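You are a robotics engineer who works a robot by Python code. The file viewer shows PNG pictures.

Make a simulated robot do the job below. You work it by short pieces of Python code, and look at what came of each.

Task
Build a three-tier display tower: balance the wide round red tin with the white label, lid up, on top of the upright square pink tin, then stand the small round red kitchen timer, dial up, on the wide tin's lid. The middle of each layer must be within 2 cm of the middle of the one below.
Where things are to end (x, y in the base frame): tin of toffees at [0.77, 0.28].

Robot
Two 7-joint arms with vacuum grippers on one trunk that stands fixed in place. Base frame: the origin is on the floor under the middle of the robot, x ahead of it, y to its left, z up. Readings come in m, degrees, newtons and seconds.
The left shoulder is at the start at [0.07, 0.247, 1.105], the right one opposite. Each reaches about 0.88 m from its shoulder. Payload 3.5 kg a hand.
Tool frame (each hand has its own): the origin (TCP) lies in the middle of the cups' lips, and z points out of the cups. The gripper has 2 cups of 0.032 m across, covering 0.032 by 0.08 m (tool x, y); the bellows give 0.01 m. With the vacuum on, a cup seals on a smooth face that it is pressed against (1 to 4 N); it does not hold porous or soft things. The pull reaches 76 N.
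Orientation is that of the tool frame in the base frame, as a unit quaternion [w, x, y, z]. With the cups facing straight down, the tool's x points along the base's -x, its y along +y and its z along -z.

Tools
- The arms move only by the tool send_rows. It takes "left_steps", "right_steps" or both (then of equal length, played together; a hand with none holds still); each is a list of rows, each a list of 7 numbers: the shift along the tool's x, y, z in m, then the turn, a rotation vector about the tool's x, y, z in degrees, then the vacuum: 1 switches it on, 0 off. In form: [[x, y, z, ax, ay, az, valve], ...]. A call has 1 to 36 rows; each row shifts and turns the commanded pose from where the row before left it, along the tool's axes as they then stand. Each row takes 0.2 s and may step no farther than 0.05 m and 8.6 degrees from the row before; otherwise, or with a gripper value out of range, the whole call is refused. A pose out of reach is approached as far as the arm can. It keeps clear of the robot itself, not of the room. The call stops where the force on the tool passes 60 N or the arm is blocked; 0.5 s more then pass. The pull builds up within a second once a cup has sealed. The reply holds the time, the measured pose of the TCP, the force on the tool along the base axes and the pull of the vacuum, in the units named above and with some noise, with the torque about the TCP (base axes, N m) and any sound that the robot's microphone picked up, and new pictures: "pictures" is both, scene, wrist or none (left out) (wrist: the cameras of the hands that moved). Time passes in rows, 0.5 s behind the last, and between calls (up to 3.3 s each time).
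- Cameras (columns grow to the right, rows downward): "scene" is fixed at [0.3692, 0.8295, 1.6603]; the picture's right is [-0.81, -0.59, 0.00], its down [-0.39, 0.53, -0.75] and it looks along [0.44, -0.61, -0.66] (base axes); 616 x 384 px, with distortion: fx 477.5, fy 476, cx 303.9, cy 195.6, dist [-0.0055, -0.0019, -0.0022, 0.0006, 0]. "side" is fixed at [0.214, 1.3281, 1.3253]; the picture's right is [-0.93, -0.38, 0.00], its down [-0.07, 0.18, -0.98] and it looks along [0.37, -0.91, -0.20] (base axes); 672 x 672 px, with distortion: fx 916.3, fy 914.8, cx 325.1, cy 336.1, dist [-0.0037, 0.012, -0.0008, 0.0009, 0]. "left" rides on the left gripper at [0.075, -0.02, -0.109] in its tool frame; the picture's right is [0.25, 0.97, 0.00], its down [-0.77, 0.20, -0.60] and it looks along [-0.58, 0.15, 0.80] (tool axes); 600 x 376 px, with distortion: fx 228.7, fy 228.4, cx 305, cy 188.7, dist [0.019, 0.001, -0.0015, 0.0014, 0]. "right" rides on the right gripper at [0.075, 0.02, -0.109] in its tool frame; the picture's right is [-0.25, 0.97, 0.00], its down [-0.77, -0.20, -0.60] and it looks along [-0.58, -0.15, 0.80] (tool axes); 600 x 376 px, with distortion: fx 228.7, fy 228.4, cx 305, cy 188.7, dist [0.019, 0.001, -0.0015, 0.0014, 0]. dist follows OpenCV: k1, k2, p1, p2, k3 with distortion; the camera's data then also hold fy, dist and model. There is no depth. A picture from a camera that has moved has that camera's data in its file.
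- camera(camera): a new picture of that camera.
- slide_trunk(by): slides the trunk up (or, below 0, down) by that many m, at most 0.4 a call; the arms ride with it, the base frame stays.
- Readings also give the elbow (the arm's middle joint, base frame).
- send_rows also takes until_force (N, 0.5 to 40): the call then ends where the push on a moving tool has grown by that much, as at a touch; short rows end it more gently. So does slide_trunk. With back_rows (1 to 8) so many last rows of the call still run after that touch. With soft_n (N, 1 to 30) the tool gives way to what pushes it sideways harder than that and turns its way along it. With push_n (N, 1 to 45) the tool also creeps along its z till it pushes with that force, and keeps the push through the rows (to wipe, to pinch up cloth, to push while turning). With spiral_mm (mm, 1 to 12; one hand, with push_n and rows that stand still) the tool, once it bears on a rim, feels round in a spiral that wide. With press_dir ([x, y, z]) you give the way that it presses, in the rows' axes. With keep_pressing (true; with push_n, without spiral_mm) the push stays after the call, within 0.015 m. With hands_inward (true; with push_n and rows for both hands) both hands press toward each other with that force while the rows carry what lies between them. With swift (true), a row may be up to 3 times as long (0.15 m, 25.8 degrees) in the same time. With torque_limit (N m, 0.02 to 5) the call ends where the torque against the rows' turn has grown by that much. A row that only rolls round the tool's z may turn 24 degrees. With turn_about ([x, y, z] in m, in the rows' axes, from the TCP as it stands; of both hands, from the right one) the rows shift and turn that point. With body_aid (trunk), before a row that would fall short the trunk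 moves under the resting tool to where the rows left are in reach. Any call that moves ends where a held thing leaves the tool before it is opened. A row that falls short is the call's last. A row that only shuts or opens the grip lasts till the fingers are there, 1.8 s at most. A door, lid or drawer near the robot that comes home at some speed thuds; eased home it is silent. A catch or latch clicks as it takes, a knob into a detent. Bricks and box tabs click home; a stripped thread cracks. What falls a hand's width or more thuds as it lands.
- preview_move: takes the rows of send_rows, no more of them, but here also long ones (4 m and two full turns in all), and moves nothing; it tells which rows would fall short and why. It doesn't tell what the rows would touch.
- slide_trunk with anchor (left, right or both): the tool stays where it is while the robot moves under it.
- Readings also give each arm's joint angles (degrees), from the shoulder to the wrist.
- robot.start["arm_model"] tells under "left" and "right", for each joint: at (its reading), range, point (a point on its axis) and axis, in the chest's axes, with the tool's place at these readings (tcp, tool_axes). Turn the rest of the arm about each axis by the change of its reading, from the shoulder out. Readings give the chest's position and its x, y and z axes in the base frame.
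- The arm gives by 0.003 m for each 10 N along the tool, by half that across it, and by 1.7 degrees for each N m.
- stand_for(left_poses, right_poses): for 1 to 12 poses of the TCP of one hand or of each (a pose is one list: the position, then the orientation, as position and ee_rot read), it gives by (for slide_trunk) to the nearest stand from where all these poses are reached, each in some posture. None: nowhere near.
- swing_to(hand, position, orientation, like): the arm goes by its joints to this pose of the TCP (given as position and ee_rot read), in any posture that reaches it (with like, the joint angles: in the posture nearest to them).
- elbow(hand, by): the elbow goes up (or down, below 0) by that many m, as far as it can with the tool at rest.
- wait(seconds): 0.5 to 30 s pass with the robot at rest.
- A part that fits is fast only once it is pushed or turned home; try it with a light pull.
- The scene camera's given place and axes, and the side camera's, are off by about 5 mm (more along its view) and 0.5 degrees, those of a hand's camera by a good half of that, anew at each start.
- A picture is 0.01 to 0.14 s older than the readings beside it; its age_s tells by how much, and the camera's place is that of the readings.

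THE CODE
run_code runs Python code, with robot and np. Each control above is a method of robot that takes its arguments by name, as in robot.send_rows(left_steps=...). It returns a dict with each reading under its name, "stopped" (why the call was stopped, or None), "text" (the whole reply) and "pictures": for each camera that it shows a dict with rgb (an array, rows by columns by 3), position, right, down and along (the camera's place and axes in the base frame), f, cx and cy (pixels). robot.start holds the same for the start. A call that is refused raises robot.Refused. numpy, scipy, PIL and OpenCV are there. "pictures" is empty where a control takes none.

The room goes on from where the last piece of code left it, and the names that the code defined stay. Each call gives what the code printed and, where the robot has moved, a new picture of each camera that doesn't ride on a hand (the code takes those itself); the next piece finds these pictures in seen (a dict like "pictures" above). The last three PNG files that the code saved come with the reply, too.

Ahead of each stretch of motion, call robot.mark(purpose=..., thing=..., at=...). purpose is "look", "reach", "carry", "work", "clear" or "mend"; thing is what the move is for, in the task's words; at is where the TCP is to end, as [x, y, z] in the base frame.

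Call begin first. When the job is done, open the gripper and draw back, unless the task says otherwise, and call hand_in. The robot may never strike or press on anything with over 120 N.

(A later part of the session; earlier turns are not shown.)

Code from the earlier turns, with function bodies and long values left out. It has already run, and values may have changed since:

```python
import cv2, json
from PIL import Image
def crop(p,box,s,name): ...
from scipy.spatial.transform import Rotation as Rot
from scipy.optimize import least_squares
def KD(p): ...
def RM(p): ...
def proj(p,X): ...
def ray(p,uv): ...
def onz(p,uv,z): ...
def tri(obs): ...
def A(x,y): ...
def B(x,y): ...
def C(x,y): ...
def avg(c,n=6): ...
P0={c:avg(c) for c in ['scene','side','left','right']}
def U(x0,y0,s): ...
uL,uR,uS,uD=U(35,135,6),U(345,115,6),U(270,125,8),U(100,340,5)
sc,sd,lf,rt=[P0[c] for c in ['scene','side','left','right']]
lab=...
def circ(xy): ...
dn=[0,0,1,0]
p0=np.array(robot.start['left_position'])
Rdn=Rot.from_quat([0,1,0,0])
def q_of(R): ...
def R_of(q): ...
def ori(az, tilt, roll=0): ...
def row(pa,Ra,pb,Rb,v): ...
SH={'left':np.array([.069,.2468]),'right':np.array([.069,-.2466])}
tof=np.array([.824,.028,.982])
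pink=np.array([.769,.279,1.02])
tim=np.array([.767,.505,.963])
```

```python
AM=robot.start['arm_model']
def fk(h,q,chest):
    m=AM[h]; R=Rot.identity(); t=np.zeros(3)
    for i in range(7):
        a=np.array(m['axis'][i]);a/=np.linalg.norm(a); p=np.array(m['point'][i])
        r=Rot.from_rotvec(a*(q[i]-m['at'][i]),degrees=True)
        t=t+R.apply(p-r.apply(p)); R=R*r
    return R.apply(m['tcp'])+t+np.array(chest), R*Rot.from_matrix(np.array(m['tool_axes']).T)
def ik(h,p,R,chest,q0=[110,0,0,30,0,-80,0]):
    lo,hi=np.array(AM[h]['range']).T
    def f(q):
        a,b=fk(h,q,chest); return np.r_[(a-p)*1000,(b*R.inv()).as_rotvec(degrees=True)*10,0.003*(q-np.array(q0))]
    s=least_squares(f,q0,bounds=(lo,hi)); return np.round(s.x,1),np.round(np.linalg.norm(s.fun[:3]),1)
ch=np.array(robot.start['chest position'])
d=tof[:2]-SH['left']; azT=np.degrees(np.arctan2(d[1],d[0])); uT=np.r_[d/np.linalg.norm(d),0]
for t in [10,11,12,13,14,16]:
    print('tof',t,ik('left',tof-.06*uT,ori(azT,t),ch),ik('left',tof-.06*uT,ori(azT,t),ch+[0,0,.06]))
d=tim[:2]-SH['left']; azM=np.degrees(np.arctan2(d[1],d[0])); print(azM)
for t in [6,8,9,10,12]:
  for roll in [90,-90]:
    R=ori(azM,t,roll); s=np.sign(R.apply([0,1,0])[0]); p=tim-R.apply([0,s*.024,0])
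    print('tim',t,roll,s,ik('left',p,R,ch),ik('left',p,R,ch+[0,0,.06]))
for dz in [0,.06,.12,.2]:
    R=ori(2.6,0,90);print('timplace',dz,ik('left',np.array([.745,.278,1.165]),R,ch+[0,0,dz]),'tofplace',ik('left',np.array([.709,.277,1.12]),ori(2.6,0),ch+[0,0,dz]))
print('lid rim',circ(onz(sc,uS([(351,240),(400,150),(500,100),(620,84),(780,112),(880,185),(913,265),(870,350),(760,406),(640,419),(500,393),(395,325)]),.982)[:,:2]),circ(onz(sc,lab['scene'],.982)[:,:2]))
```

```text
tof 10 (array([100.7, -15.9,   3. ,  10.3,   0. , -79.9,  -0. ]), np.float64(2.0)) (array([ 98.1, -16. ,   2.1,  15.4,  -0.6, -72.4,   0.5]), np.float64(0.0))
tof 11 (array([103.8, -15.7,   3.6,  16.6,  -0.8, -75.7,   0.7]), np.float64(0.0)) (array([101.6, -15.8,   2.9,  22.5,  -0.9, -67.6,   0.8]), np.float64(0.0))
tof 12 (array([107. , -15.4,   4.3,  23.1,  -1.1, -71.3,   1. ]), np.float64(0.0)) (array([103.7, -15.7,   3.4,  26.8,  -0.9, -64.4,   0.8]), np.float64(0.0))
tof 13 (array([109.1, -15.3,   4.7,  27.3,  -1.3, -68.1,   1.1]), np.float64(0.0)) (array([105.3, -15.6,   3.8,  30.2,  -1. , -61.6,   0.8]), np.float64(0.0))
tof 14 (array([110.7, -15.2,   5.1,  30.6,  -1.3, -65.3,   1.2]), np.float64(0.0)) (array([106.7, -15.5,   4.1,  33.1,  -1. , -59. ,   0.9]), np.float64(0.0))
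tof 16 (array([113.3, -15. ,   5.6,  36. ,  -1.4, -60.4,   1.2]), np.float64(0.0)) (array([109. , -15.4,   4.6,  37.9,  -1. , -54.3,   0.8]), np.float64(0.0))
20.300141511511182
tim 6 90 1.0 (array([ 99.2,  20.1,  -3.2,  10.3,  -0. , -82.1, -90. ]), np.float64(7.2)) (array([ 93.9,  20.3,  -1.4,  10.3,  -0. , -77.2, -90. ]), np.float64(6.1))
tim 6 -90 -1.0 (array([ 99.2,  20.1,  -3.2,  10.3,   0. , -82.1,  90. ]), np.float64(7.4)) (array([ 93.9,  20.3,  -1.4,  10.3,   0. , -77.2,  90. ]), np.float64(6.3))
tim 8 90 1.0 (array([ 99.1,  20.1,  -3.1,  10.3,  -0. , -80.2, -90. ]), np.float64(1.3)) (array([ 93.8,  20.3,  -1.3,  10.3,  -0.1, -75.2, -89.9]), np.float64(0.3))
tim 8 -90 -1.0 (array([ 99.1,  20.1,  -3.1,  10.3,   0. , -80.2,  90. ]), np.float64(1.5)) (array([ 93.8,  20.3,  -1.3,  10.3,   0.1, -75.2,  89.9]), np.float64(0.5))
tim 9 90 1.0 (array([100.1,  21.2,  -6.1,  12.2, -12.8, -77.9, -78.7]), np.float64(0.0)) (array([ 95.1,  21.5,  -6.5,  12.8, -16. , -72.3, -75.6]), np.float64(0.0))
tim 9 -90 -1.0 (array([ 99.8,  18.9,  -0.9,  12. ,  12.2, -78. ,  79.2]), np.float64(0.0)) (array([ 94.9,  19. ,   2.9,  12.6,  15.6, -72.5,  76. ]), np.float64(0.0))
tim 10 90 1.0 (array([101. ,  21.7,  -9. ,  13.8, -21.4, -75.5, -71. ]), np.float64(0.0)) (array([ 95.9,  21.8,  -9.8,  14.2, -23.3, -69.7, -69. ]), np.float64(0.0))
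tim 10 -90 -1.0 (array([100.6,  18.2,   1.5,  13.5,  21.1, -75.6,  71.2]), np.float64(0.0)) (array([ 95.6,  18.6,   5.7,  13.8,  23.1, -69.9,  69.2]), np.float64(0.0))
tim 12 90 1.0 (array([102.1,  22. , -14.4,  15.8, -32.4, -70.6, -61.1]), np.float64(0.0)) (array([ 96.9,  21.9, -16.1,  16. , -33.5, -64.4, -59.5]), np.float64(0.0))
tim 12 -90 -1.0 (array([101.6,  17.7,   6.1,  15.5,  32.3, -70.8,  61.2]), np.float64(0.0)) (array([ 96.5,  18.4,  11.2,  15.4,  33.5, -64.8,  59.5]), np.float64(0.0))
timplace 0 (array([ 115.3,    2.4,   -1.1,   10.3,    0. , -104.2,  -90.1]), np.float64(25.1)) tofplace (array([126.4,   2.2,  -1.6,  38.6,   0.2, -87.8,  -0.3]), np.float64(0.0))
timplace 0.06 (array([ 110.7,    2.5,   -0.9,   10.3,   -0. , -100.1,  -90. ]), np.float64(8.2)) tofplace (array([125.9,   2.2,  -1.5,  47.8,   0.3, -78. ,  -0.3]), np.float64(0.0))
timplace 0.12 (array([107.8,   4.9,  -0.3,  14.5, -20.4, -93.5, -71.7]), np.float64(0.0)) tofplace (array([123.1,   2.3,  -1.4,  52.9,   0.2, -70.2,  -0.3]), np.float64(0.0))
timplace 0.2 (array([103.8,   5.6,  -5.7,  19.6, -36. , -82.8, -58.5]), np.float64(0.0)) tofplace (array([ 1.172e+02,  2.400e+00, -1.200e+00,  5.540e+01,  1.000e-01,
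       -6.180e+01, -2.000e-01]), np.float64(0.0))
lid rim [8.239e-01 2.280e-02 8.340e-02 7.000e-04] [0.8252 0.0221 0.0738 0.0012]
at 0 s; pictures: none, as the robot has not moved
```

```python
from scipy.spatial.transform import Slerp
S={'r':robot.start}
def cur(): return np.array(S['r']['left_position']),R_of(S['r']['left_ee_rot'])
def bez(pts,s):
    pts=[np.array(p,float) for p in pts]
    while len(pts)>1: pts=[a*(1-s)+b*s for a,b in zip(pts[:-1],pts[1:])]
    return pts[0]
def plan(ctrl,R1,v,step=.045,astep=7.5,start=None,ramp=2):
    p0,R0=start or cur(); pts=[p0]+list(ctrl)
    ss=np.linspace(0,1,400); X=np.array([bez(pts,s) for s in ss]); L=np.r_[0,np.cumsum(np.linalg.norm(np.diff(X,axis=0),axis=1))]
    ang=np.degrees((R0.inv()*R1).magnitude())
    for n in range(1,200):
        w=np.array([min(1,(i+1)/(ramp+1),(n-i)/(ramp+1)) for i in range(n)]); w/=w.sum()
        if w.max()*L[-1]<=step and w.max()*ang<=astep: break
    f=np.clip(np.cumsum(w),0,1); sl=Slerp([0,1],Rot.concatenate([R0,R1])); rows=[];pa,Ra=p0,R0
    for x in f:
        pb=bez(pts,np.interp(x*L[-1],L,ss)); Rb=sl(x); rows.append(row(pa,Ra,pb,Rb,v)); pa,Ra=pb,Rb
    return rows
def show(r):
    S['r']=r; print('stopped:',r['stopped']); print('\n'.join(l for l in r['text'].split('\n') if not l.startswith('right_')))
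    z=cur()[1].apply([0,0,1]); print('lean',np.degrees(np.arccos(-z[2])).round(1),'az',np.degrees(np.arctan2(z[1],z[0])).round(1))
    return r
RT=ori(azT,12); gT=tof-.059*uT; hov=gT-RT.apply([0,0,.035])
rows=plan([hov+[-.05,.04,.11],hov],RT,0)
pv=robot.preview_move(left_steps=rows)['text']; print(len(rows),pv)
if 'every row' in pv:
    robot.mark(purpose='reach',thing='wide round red tin',at=[float(x) for x in gT])
    r=show(robot.send_rows(left_steps=rows)); print(hov)
    W1=avg('left',4); crop(W1,(0,0,600,376),2,'a.png')
```

```text
15 every row is in reach
stopped: None
time: 3.6
left_position: [0.7602, 0.0455, 1.0155]
left_ee_rot: [0.104, 0.141, 0.984, -0.016]
left_force: [0.1, 1.2, -0.2]
left_moment: [-0.03, -0.01, 0.0]
left_pull: 0.1
left_joint angles: [109.3, -14.1, -0.6, 21.9, -20.7, -73.8, 17.9]
left_elbow: [0.4046, 0.1617, 1.1917]
left joints allow a turn about the tool's z of: [190.0, -190.0]
trunk travel left (down, up): [-0.601, 0.239]
chest position: [-0.001, 0.0001, 1.1049]
chest axes: [[1.0, 0.0, 0.0], [0.0, 1.0, 0.0], [0.0, 0.0, 1.0]]
lean 12.1 az -16.9
[0.76034234 0.04644807 1.01623517]
at 4 s; pictures: scene, side, a.png
```

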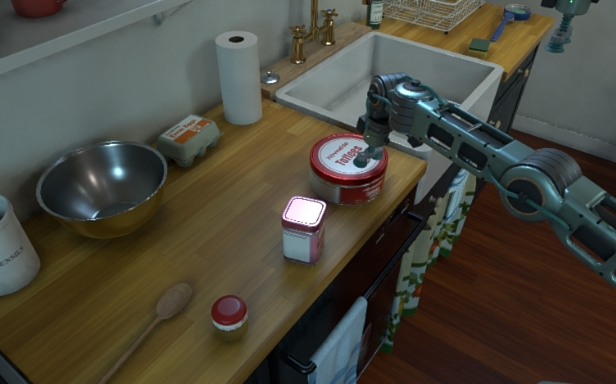

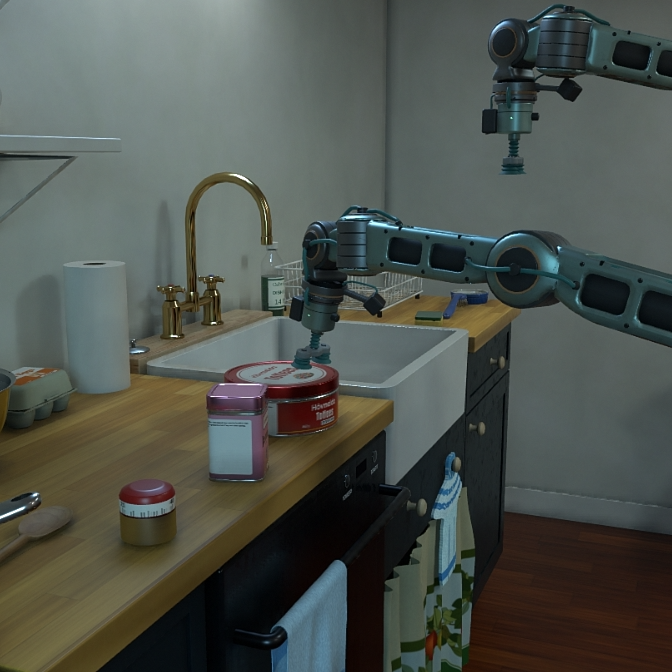

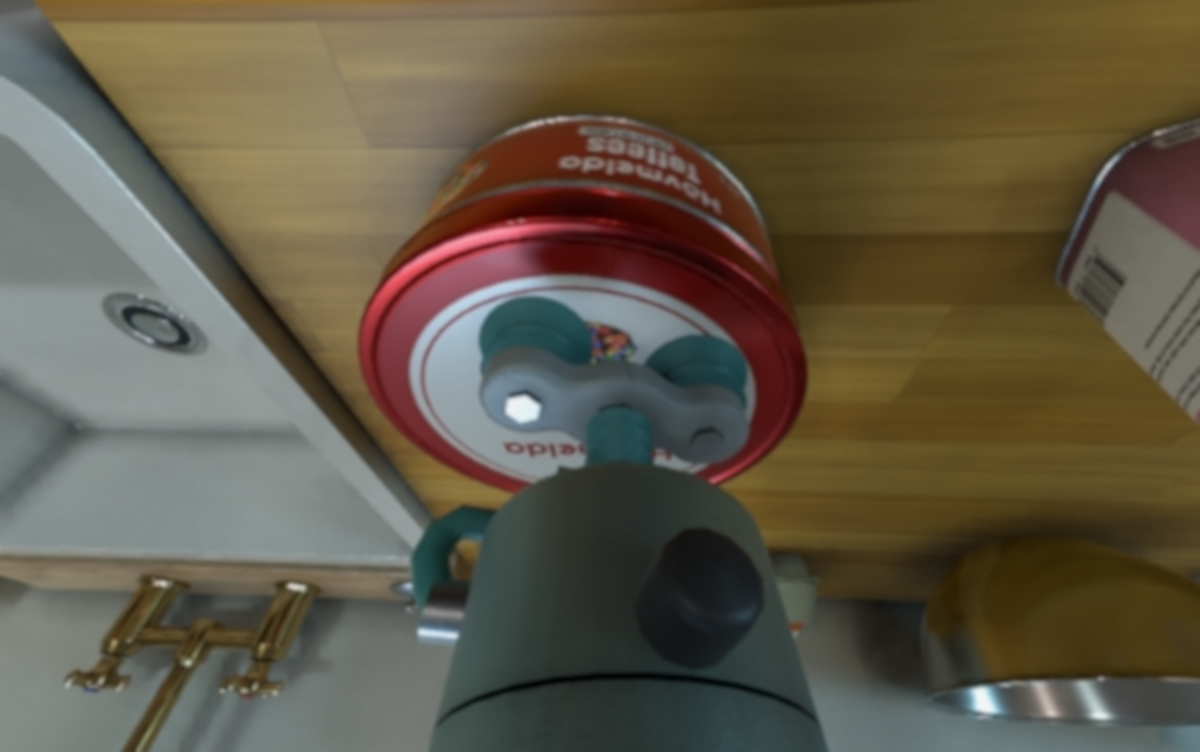

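```python
def ring(c,r,R=None,n=120):
    a=np.linspace(0,2*np.pi,n); X=np.c_[r*np.cos(a),r*np.sin(a),0*a]
    return (R.apply(X) if R is not None else X)+np.array(c)
def over(p,box,s,curves,name):
    im=np.array(Image.fromarray(p['rgb']).crop(box).resize(((box[2]-box[0])*s,(box[3]-box[1])*s),Image.BICUBIC))
    cols=[(0,255,0),(255,255,0),(0,255,255),(255,0,255),(255,128,0),(80,80,255)]
    for i,X in enumerate(curves):
        for q in (proj(p,X)-np.array(box[:2])+.5)*s-.5:
            if np.abs(q).max()<1e4: cv2.circle(im,(int(round(q[0])),int(round(q[1]))),1,cols[i%6],-1)
    Image.fromarray(im).save(name)
u2=U(0,0,2)
labW=u2([(409,375),(425,325),(480,288),(565,274),(650,288),(710,320),(756,385),(430,435),(480,470)])
for z in [.976,.98,.984]: print(z,circ(onz(W1,labW,z)[:,:2]))
p,R=cur()
cups=[ring(p+R.apply([0,s*.024,0]),.016,R,40) for s in (1,-1)]
over(W1,(170,45,420,260),5,cups+[ring(tof,.074),ring(tof,.084),ring(tof-[0,0,.08],.09)],'a.png')
over(seen['side'],(200,290,360,440),7,cups+[ring(tof,.074),ring(tof-[0,0,.08],.09)],'b.png')
over(seen['scene'],(295,110,415,215),9,cups+[ring(tof,.074),ring(tof-[0,0,.08],.09)],'c.png')
```

```text
0.976 [0.8441 0.0267 0.0835 0.001 ]
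0.98 [0.8387 0.0275 0.081  0.001 ]
0.984 [0.8332 0.0283 0.0784 0.001 ]
at 4 s; pictures: a.png, b.png, c.png
```

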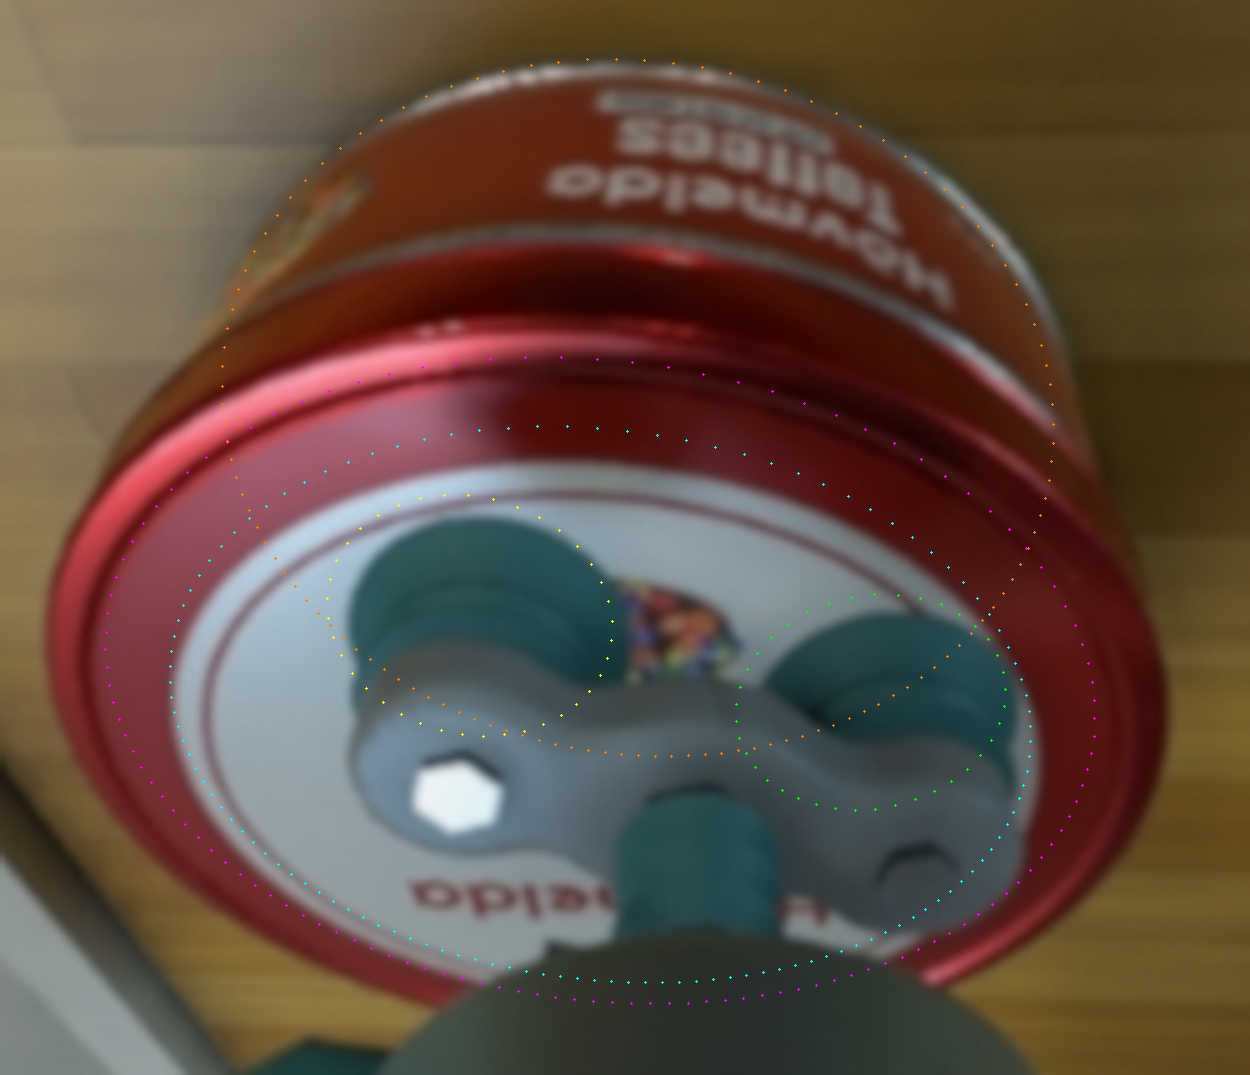

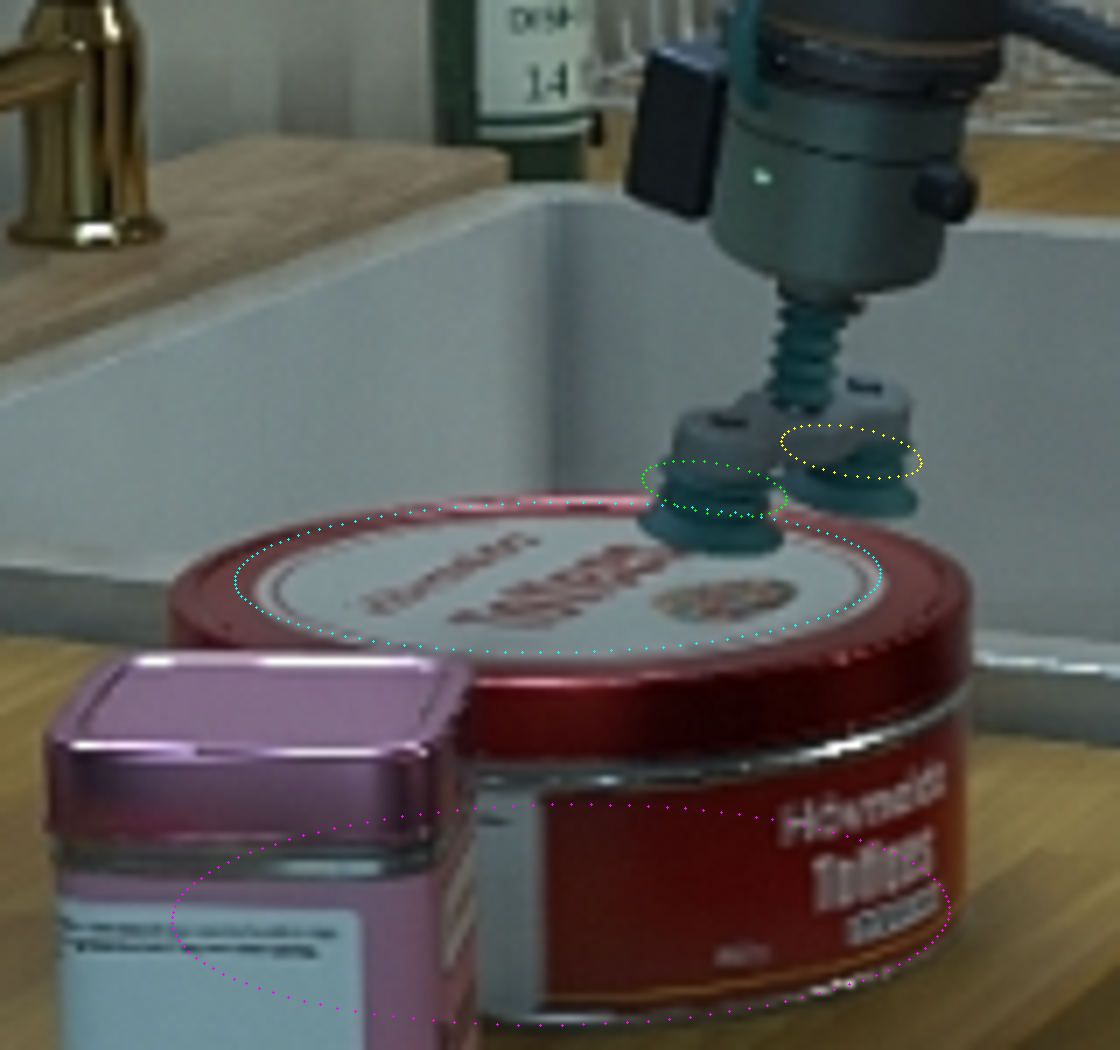

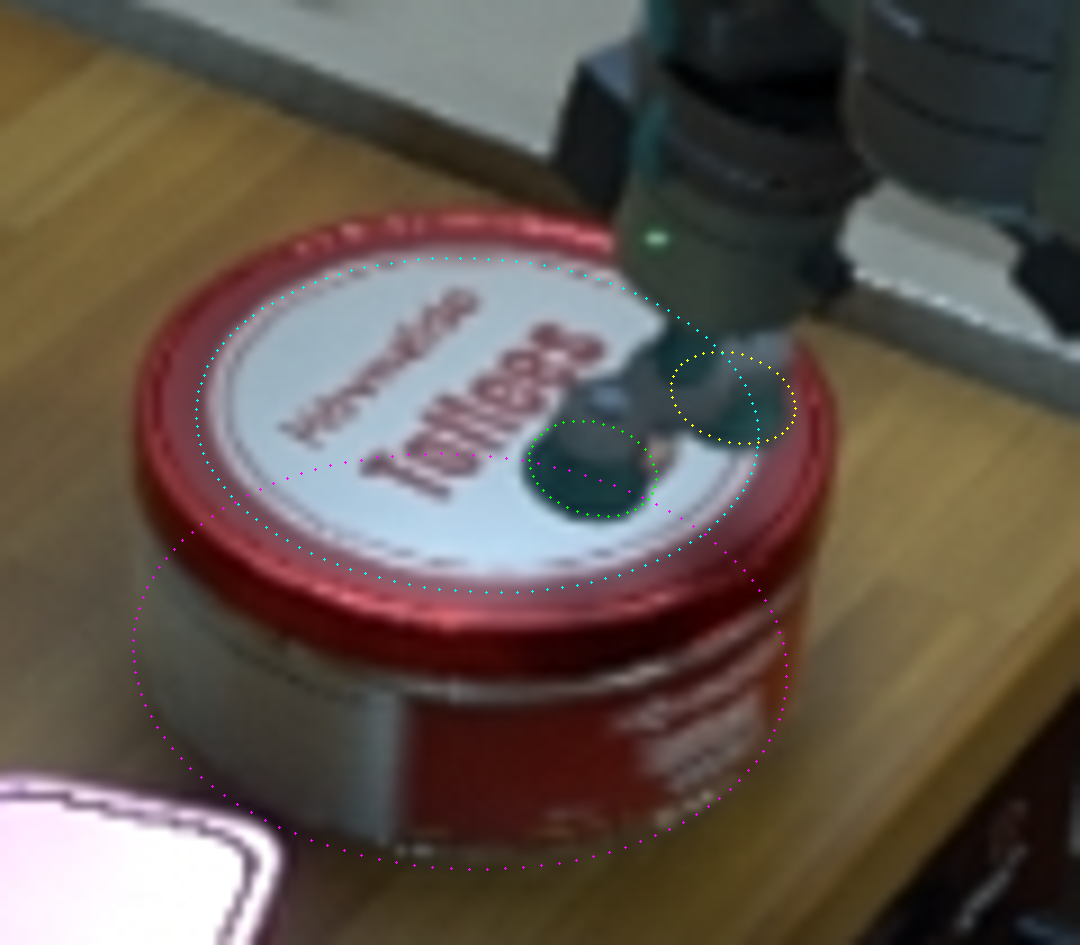

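```python
def corr(p,x):
    q=dict(p); M=RM(p); q['position']=p['position']+x[:3]@M
    M2=Rot.from_rotvec(x[3:]).as_matrix()@M; q['right'],q['down'],q['along']=M2; return q
def ringres(p,uv,c,r,R=None):
    Q=proj(p,ring(c,r,R,361)); out=[]
    for u in np.atleast_2d(uv):
        i=np.argmin(((Q[:-1]+Q[1:])/2-u).__pow__(2).sum(1)); t=Q[i+1]-Q[i]; t/=np.linalg.norm(t); e=u-Q[i]; out.append(t[0]*e[1]-t[1]*e[0])
    return np.array(out)
p1,R1=cur()
pL0=np.array([.4479,.416,1.2778]); pR0=np.array([.4845,-.0965,1.304])
uA=U(170,45,5); uC=U(390,60,6); uB=U(200,290,7); uE=U(295,110,9)
known=[('side',sd,uC((328,906)),pL0+[0,.024,0]),('side',sd,uC((404,890)),pL0-[0,.024,0]),('side',sd,uC((735,682)),pR0),
 ('side',sd,uB((711,526)),p1+R1.apply([0,.024,0])),('side',sd,uB((847,488)),p1+R1.apply([0,-.024,0])),('scene',sc,uE((589,473)),p1+R1.apply([0,.024,0]))]
cupm=uA([(349,620),(365,568),(410,530),(480,515),(550,530),(605,575),(630,640)]); cupp=uA([(770,680),(820,632),(895,612),(965,628),(1005,670),(1016,720)])
labW=uA([(174,715),(195,620),(270,540),(400,480),(560,460),(720,482),(860,543),(950,605),(1039,770),(220,840),(330,932)])
botW=uA([(400,108),(500,72),(610,60),(740,76),(860,122),(960,190),(1030,275)])
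botD=uB([(520,1022),(620,1022),(760,1004),(880,974)])
botS=uE([(400,851),(500,858),(600,842),(690,808)])
uT1=U(105,465,10);uT2=U(200,285,14)
timS=uT2([(248,322),(275,240),(350,186),(440,172),(520,200),(561,280),(535,362),(465,416),(380,431),(290,400)])
timD=uT1([(252,213),(310,165),(430,142),(540,155),(596,195),(540,243),(420,266),(310,252)])
feat={'candy':[('scene',sc,uS((746,288))),('side',sd,uD((1019,179))),('left',lf,uL((351,317))),('right',rt,uR((267,454)))],
 'pink':[('scene',sc,uS((276,687))),('side',sd,uD((686,250))),('left',lf,uL((1036,487))),('right',rt,uR((1072,333)))],
 'corner':[('scene',sc,(428,162)),('side',sd,(392.5,401)),('left',lf,u2((8,224)))]}
del feat['corner']
cams=['scene','side','left','right']
extra=[]
def unpack(x):
    Cc={c:x[6*i:6*i+6] for i,c in enumerate(cams)}; y=x[24:]
    return Cc,dict(tof=y[0:3],rl=y[3],candy=y[4:7],pink=y[7:10],tim=y[10:13],rt=y[13],z0=y[14],rb=y[15])
def res(x):
    Cc,o=unpack(x); r=[]
    for c in cams:
        k=1 if c in('scene','side') else .6
        r+=list(Cc[c]/(k*np.array([.004,.004,.006,.006,.006,.006])))
    for c,p,uv,X in known: r+=list((proj(corr(p,Cc[c]),X)[0]-uv)/.7)
    w=corr(W1,Cc['left'])
    r+=list(ringres(w,cupm,p1+R1.apply([0,-.024,0]),.016,R1)/1.2)+list(ringres(w,cupp,p1+R1.apply([0,.024,0]),.016,R1)/1.2)
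    r+=list(ringres(w,labW,o['tof'],o['rl'])/.7)
    cb=np.r_[o['tof'][:2],o['z0']]
    r+=list(ringres(w,botW,cb,o['rb'])/1)+list(ringres(corr(sd,Cc['side']),botD,cb,o['rb'])/1)+list(ringres(corr(sc,Cc['scene']),botS,cb,o['rb'])/1)
    for c in lab: r+=list(ringres(corr(P0[c],Cc[c]),lab[c],o['tof'],o['rl'])/.7)
    for k in feat:
        for c,p,uv in feat[k]: r+=list((proj(corr(p,Cc[c]),o[k])[0]-uv)/.6)
    r+=list(ringres(corr(sc,Cc['scene']),timS,o['tim'],o['rt'])/.7)+list(ringres(corr(sd,Cc['side']),timD,o['tim'],o['rt'])/.7)
    for f in extra: r+=list(f(Cc,o))
    return np.array(r)
x0=np.r_[np.zeros(24),tof,.074,.78,.03,.984,pink,tim,.0195,.905,.09]
def solve(x0):
    s=least_squares(res,x0,x_scale=.005,diff_step=None); Cc,o=unpack(s.x); sdv=unpack(np.sqrt(np.diag(np.linalg.inv(s.jac.T@s.jac))))[1]
    print('rms',np.sqrt((s.fun**2).mean()))
    for k in o: print(k,np.round(o[k],4),np.round(sdv[k],4))
    for c in cams: print(c,np.round(Cc[c][:3]*1000,1),np.round(np.degrees(Cc[c][3:]),2))
    return s.x,Cc,o
xs,Cc,O=solve(x0)
```

```text
rms 0.6234014602326343
tof [0.8213 0.0272 0.9891] [0.0007 0.0004 0.0007]
rl 0.0733 0.0003
candy [0.7818 0.0274 0.9888] [0.0011 0.0012 0.0011]
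pink [0.7691 0.2766 1.0247] [0.001 0.001 0.001]
tim [0.7652 0.5044 0.9702] [0.0019 0.0024 0.0017]
rt 0.0192 0.0003
z0 0.9125 0.0011
rb 0.0934 0.0007
scene [ 0.5 -0.9  0. ] [-0.03 -0.04  0.18]
side [ 0.7 -4.  -3.3] [-0.18  0.01 -0.17]
left [-1.6 -2.  -2.7] [0.11 0.12 0.3 ]
right [-1.   2.5  1.1] [ 0.13  0.1  -0.15]
at 4 s; pictures: none, as the robot has not moved
```

```python
tof,pink,tim=O['tof'].copy(),O['pink'].copy(),O['tim'].copy()
RT=ori(azT,11); gT=tof-.059*uT
rows=plan([gT+[0,0,.015],gT+[0,0,-.008]],RT,1,step=.005,ramp=0)
print(len(rows),robot.preview_move(left_steps=rows)['text'])
robot.mark(purpose='reach',thing='wide round red tin',at=[float(x) for x in gT])
r=show(robot.send_rows(left_steps=rows,until_force=7))
W2=avg('left',2); crop(W2,(150,30,450,280),4,'a.png')
rr=robot.camera(camera='side'); print(rr['text']); crop(rr['pictures']['side'],(200,290,360,440),7,'b.png')
```

```text
Traceback (most recent call last):
  File "code11", line 4, in <module>
    rows=plan([gT+[0,0,.015],gT+[0,0,-.008]],RT,1,step=.005,ramp=0)
  File "code8", line 14, in plan
    w=np.array([min(1,(i+1)/(ramp+1),(n-i)/(ramp+1)) for i in range(n)]); w/=w.sum()
                                                                          ^^^^^^^^^^
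numpy._core._exceptions._UFuncOutputCastingError: Cannot cast ufunc 'divide' output from dtype('float64') to dtype('int64') with casting rule 'same_kind'
at 4 s; pictures: none, as the robot has not moved
```

```python
rows=plan([gT+[0,0,.015],gT+[0,0,-.008]],RT,1,step=.005,ramp=0.01)
print(len(rows),robot.preview_move(left_steps=rows)['text'])
robot.mark(purpose='reach',thing='wide round red tin',at=[float(x) for x in gT])
r=show(robot.send_rows(left_steps=rows,until_force=7))
W2=avg('left',2); crop(W2,(150,30,450,280),4,'a.png')
rr=robot.camera(camera='side'); print(rr['text']); crop(rr['pictures']['side'],(200,290,360,440),7,'b.png')
```

```text
8 every row is in reach
stopped: stopped in row 8 (left hand): the force on the tool changed by as much as was asked; the commanded pose now lies on the row's line, as far along as the tool got
time: 6.0
left_position: [0.7616, 0.0457, 0.9856]
left_ee_rot: [0.087, 0.137, 0.987, -0.012]
left_force: [1.5, -1.1, 0.7]
left_moment: [0.0, 0.49, 0.01]
left_pull: 75.4
left_joint angles: [103.7, -14.8, 0.9, 16.0, -12.1, -76.9, 11.1]
left_elbow: [0.4134, 0.1557, 1.1553]
left joints allow a turn about the tool's z of: [190.0, -190.0]
trunk travel left (down, up): [-0.601, 0.239]
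chest position: [-0.001, -0.0001, 1.1049]
chest axes: [[1.0, 0.0, 0.0], [0.0, 1.0, 0.0002], [0.0, -0.0002, 1.0]]
stopped in row 8 (left hand): the force on the tool changed by as much as was asked; the commanded pose now lies on the row's line, as far along as the tool got
lean 10.1 az -15.8
taken
at 6 s; pictures: scene, side, a.png, b.png
```

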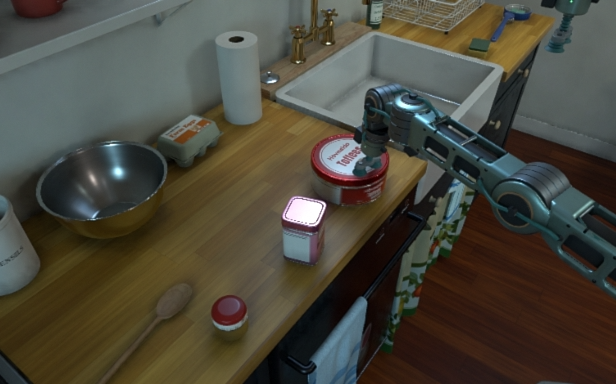

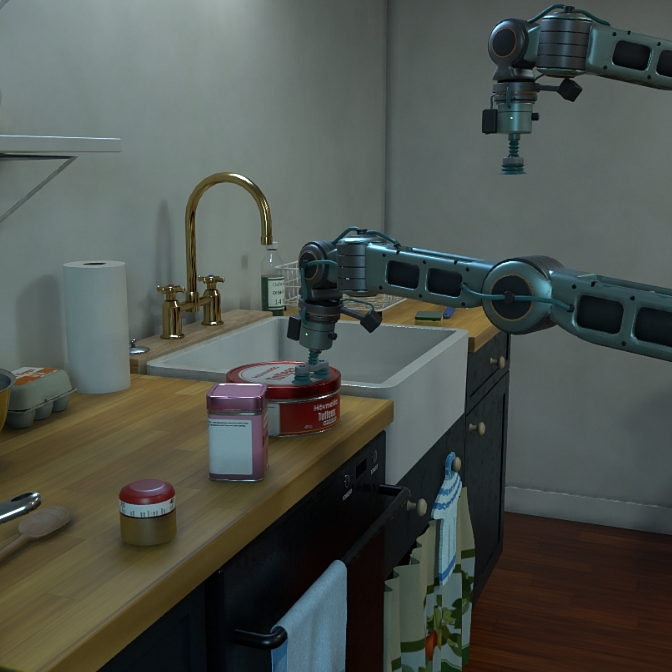

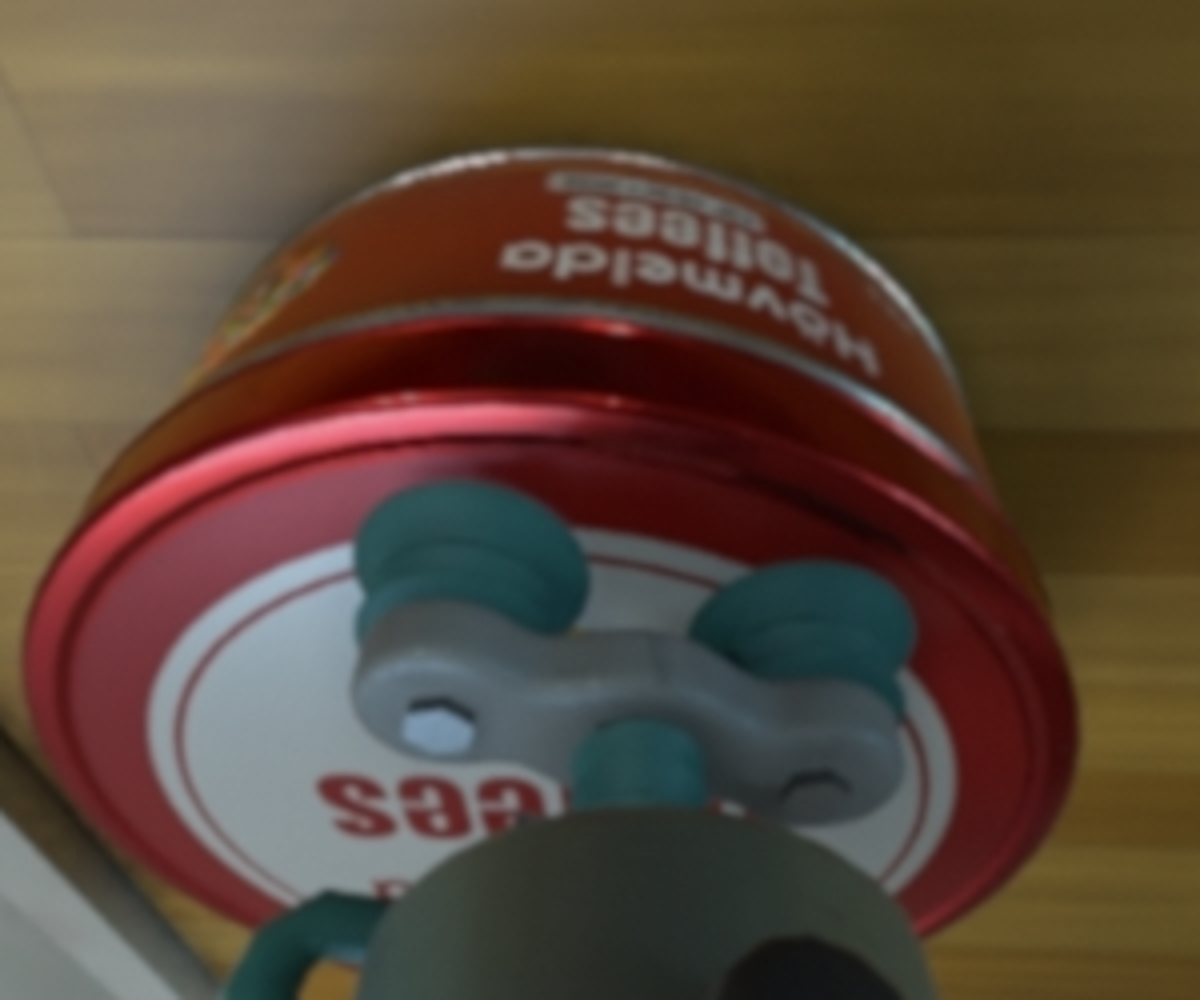

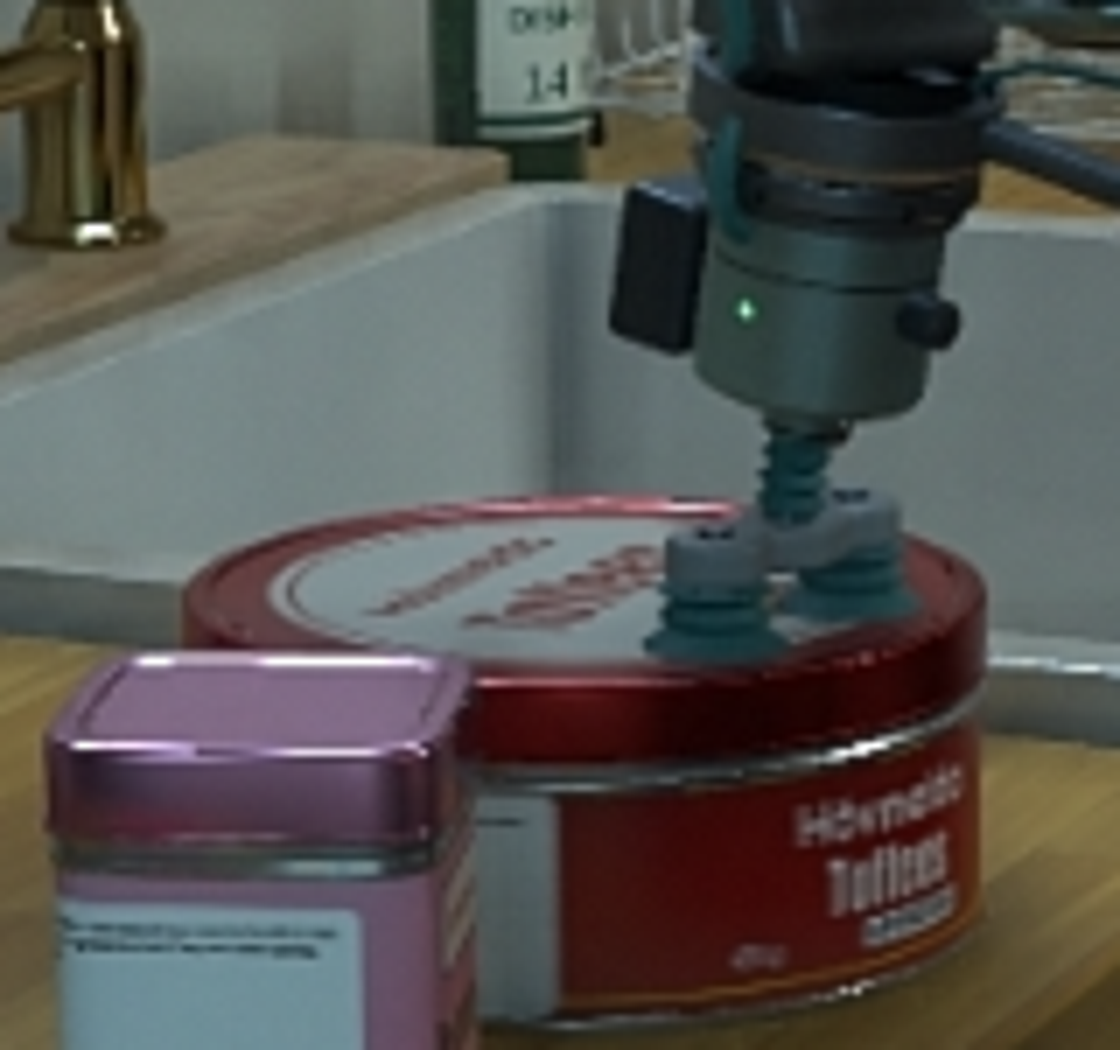

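```python
p,R=cur()
robot.mark(purpose='carry',thing='wide round red tin',at=[.712,.285,1.10])
r=show(robot.slide_trunk(by=.145))
W3=avg('left',2); crop(W3,(150,30,450,280),4,'a.png')
D3=avg('side',3); S3=avg('scene',3)
crop(D3,(200,200,360,350),7,'b.png'); crop(S3,(295,70,415,175),9,'c.png')
```

```text
stopped: None
time: 8.6
left_position: [0.7625, 0.0464, 1.1273]
left_ee_rot: [0.093, 0.137, 0.986, -0.011]
left_force: [1.2, 0.3, -3.5]
left_moment: [0.02, 0.44, 0.0]
left_pull: 75.5
left_joint angles: [104.5, -14.5, -0.7, 17.4, -17.4, -75.4, 15.7]
left_elbow: [0.4131, 0.1591, 1.3045]
trunk travel left (down, up): [-0.746, 0.094]
chest position: [0.0002, -0.0008, 1.2478]
chest axes: [[1.0, 0.0, -0.0001], [0.0, 1.0, -0.0001], [0.0001, 0.0001, 1.0]]
lean 10.7 az -14.7
at 9 s; pictures: scene, side, a.png, b.png, c.png
```

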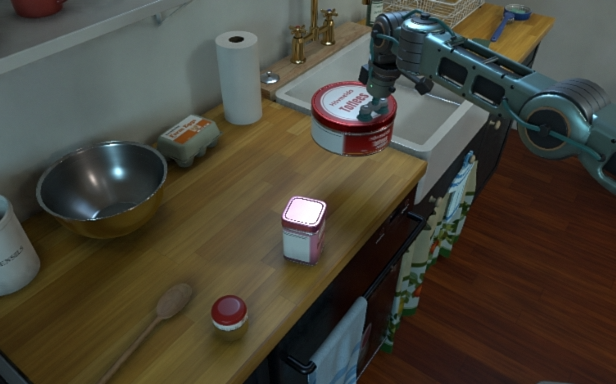

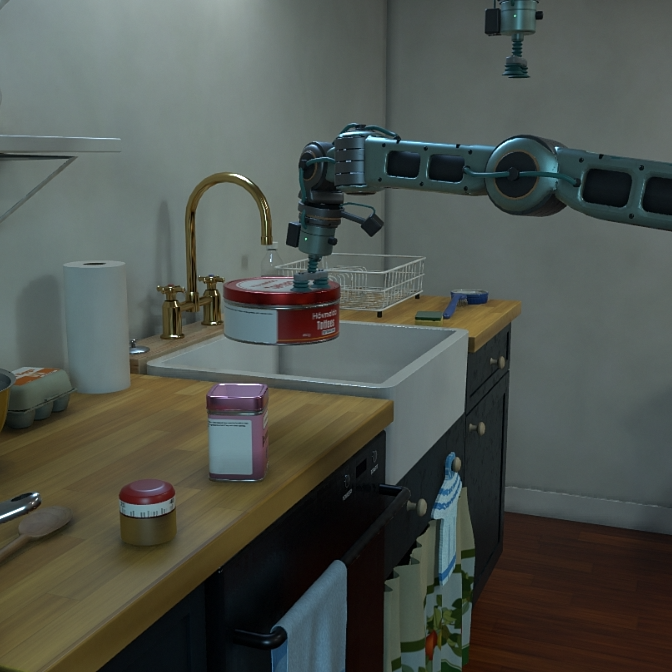

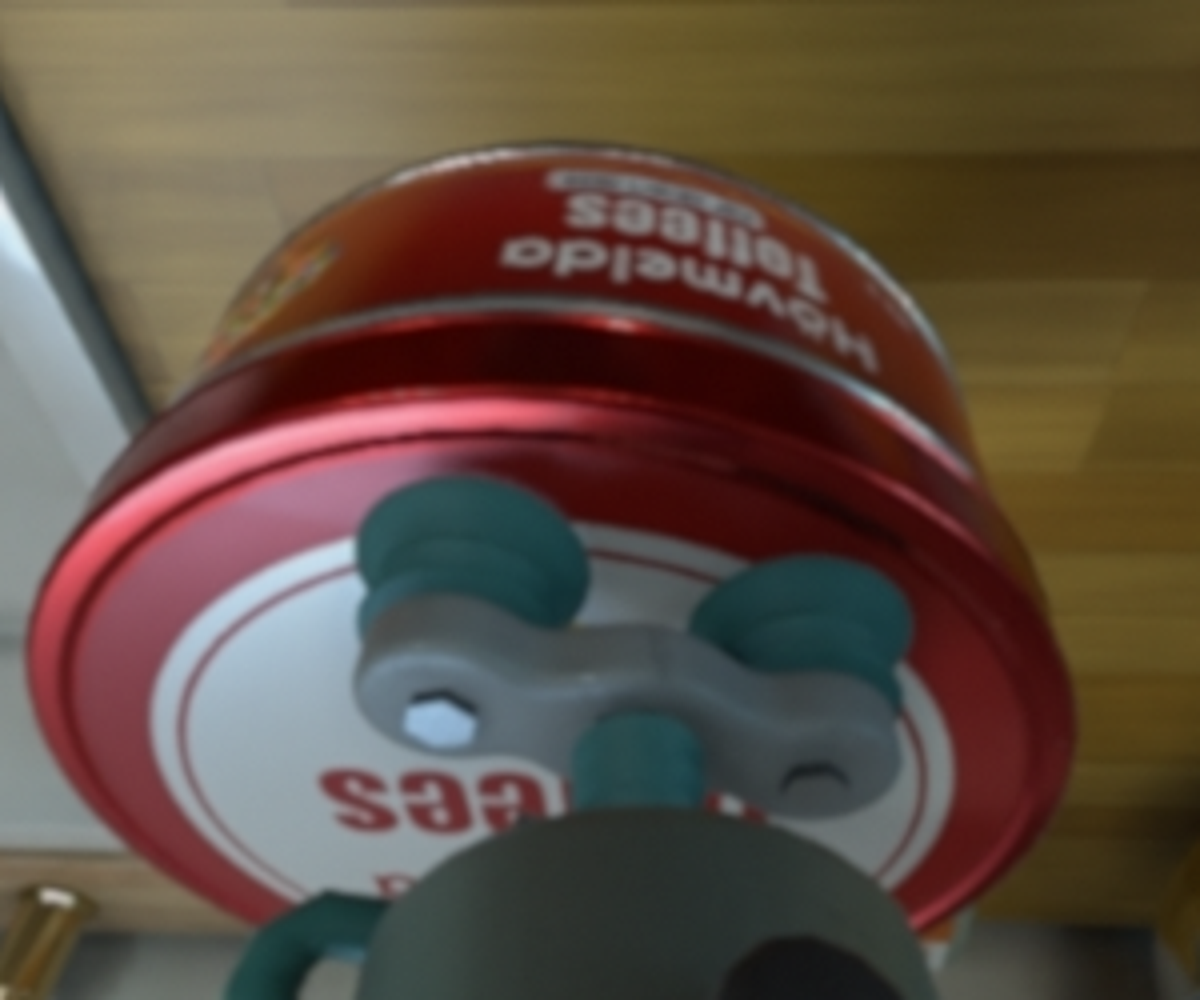

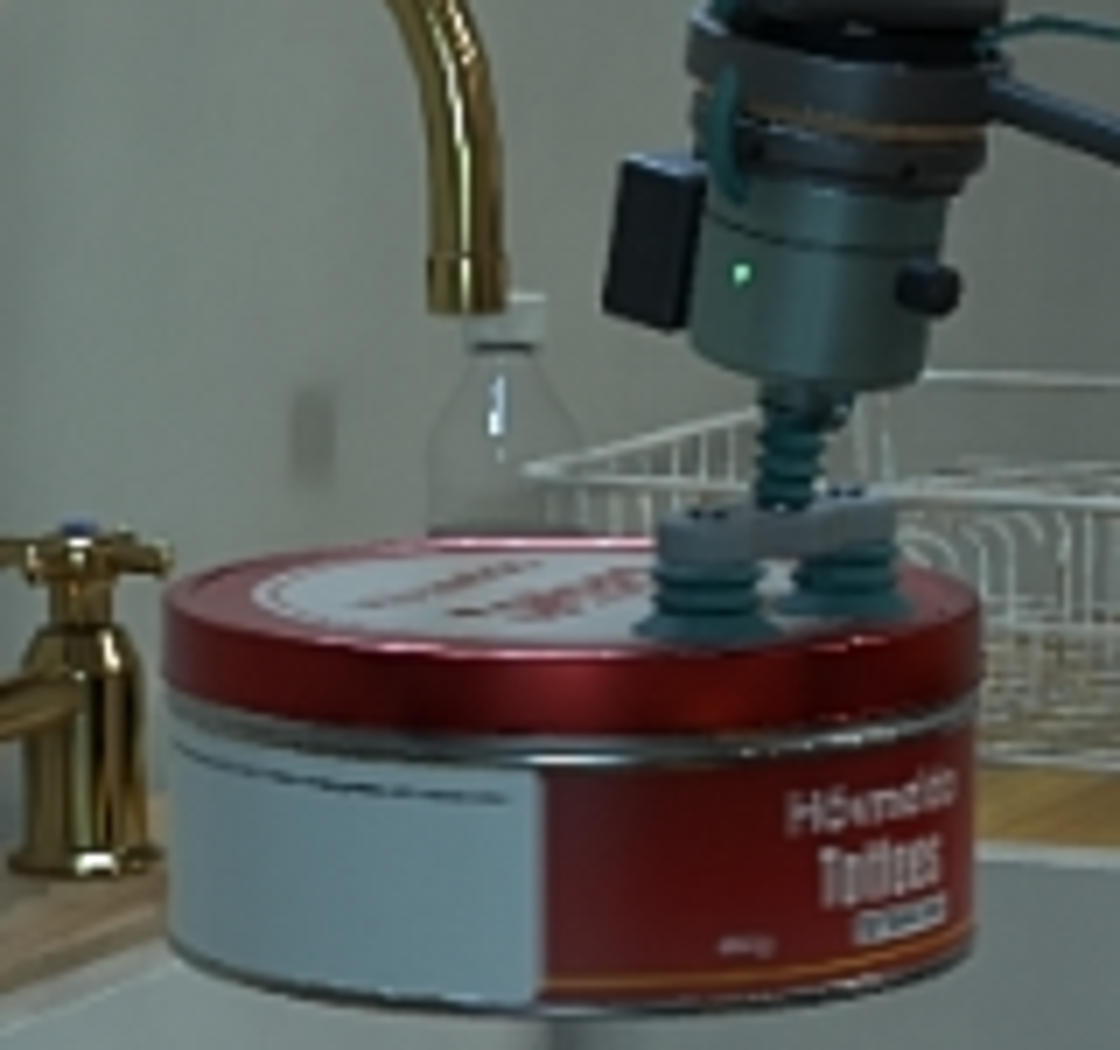

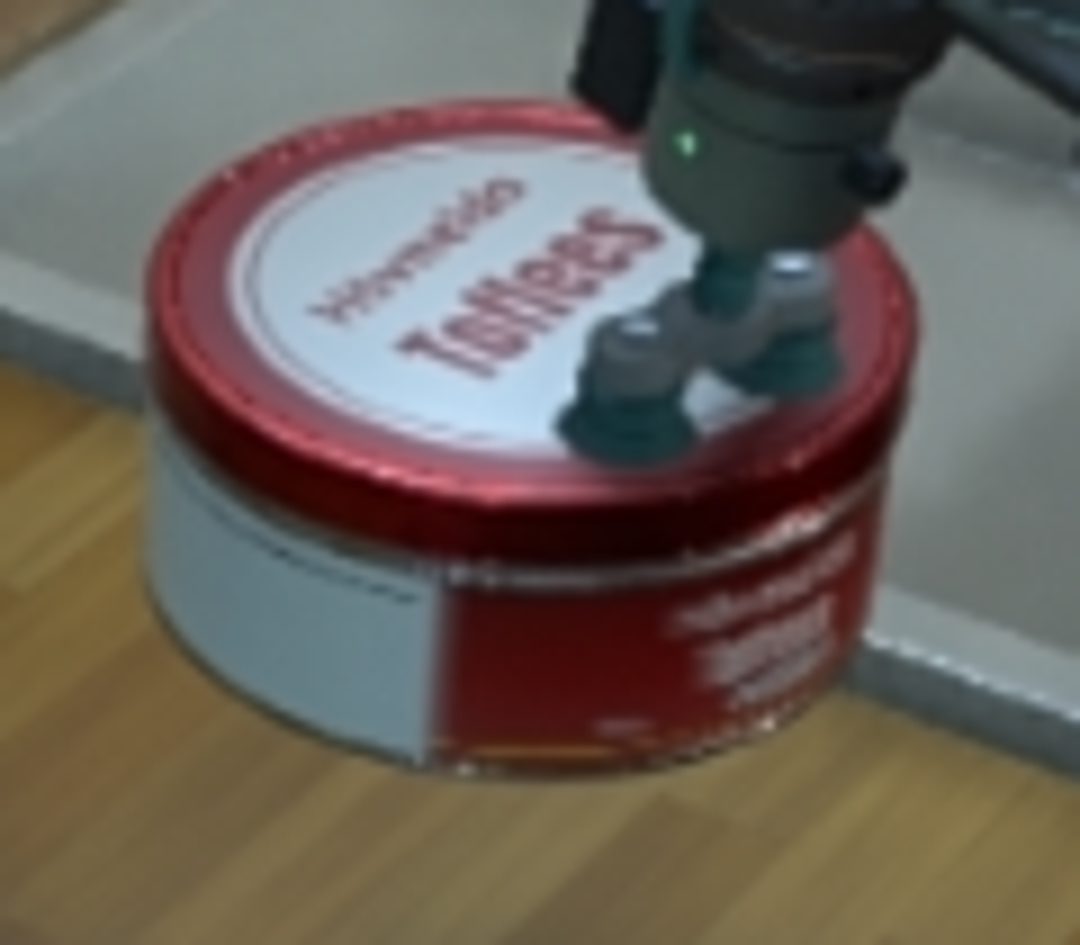

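```python
r=show(robot.wait(seconds=1.0))
uF=U(200,200,7);uG=U(295,70,9);uH=U(150,30,4)
H=O['tof'][2]-O['z0']
def fit_tin(obs,c0):
    def f(x):
        R=Rot.from_rotvec([x[3],x[4],0]); c=x[:3]; out=[]
        for cam,p,kind,uv in obs:
            q=corr(p,Cc[cam])
            out+=list(ringres(q,uv,c,O['rl'],R) if kind=='lab' else ringres(q,uv,c+R.apply([0,0,-H]),O['rb'],R))
        return np.array(out)
    s=least_squares(f,np.r_[c0,0,0],x_scale=.005); R=Rot.from_rotvec([s.x[3],s.x[4],0])
    print('top',s.x[:3].round(4),'bottom',(s.x[:3]+R.apply([0,0,-H])).round(4),'tilt xy',np.degrees(s.x[3:]).round(2),'rms',np.sqrt((s.fun**2).mean()).round(2)); return s.x[:3],R
wl=uH([(151,720),(180,635),(260,570),(350,538),(600,524),(700,549),(925,695),(955,785),(925,860),(180,810),(260,890)])
wb=uH([(300,228),(400,172),(560,141),(700,162),(820,222),(920,315)])
c3,Rc3=fit_tin([('left',W3,'lab',wl),('left',W3,'bot',wb),
('side',D3,'bot',uF([(175,948),(260,986),(400,1010),(560,1018),(740,1010),(880,986),(960,957)])),('side',D3,'lab',uF([(251,592),(330,565),(480,550),(620,549),(330,622),(480,635),(600,637)])),
('scene',S3,'lab',uG([(227,280),(265,203),(360,152),(490,133),(630,155),(260,365),(360,428),(500,457)])),('scene',S3,'bot',uG([(160,610),(240,700),(350,754),(520,783),(660,768),(780,722),(845,660)]))],[.82,.03,1.13])
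```

```text
stopped: None
time: 10.0
left_position: [0.764, 0.0454, 1.1297]
left_ee_rot: [0.093, 0.136, 0.986, -0.011]
left_force: [0.0, -1.3, -2.7]
left_mean force: [-0.06, 0.04, -3.18]
left_moment: [0.07, 0.42, -0.02]
left_pull: 75.9
left_joint angles: [104.6, -14.4, -0.7, 17.3, -17.6, -75.3, 15.9]
left_elbow: [0.4131, 0.1591, 1.3045]
trunk travel left (down, up): [-0.746, 0.094]
chest position: [0.0005, -0.0009, 1.2481]
chest axes: [[1.0, 0.0, -0.0004], [0.0, 1.0, 0.0], [0.0004, 0.0, 1.0]]
lean 10.7 az -14.6
top [0.8172 0.03   1.133 ] bottom [0.8187 0.0298 1.0564] tilt xy [-0.18 -1.14] rms 0.58
at 10 s; pictures: scene, side
```

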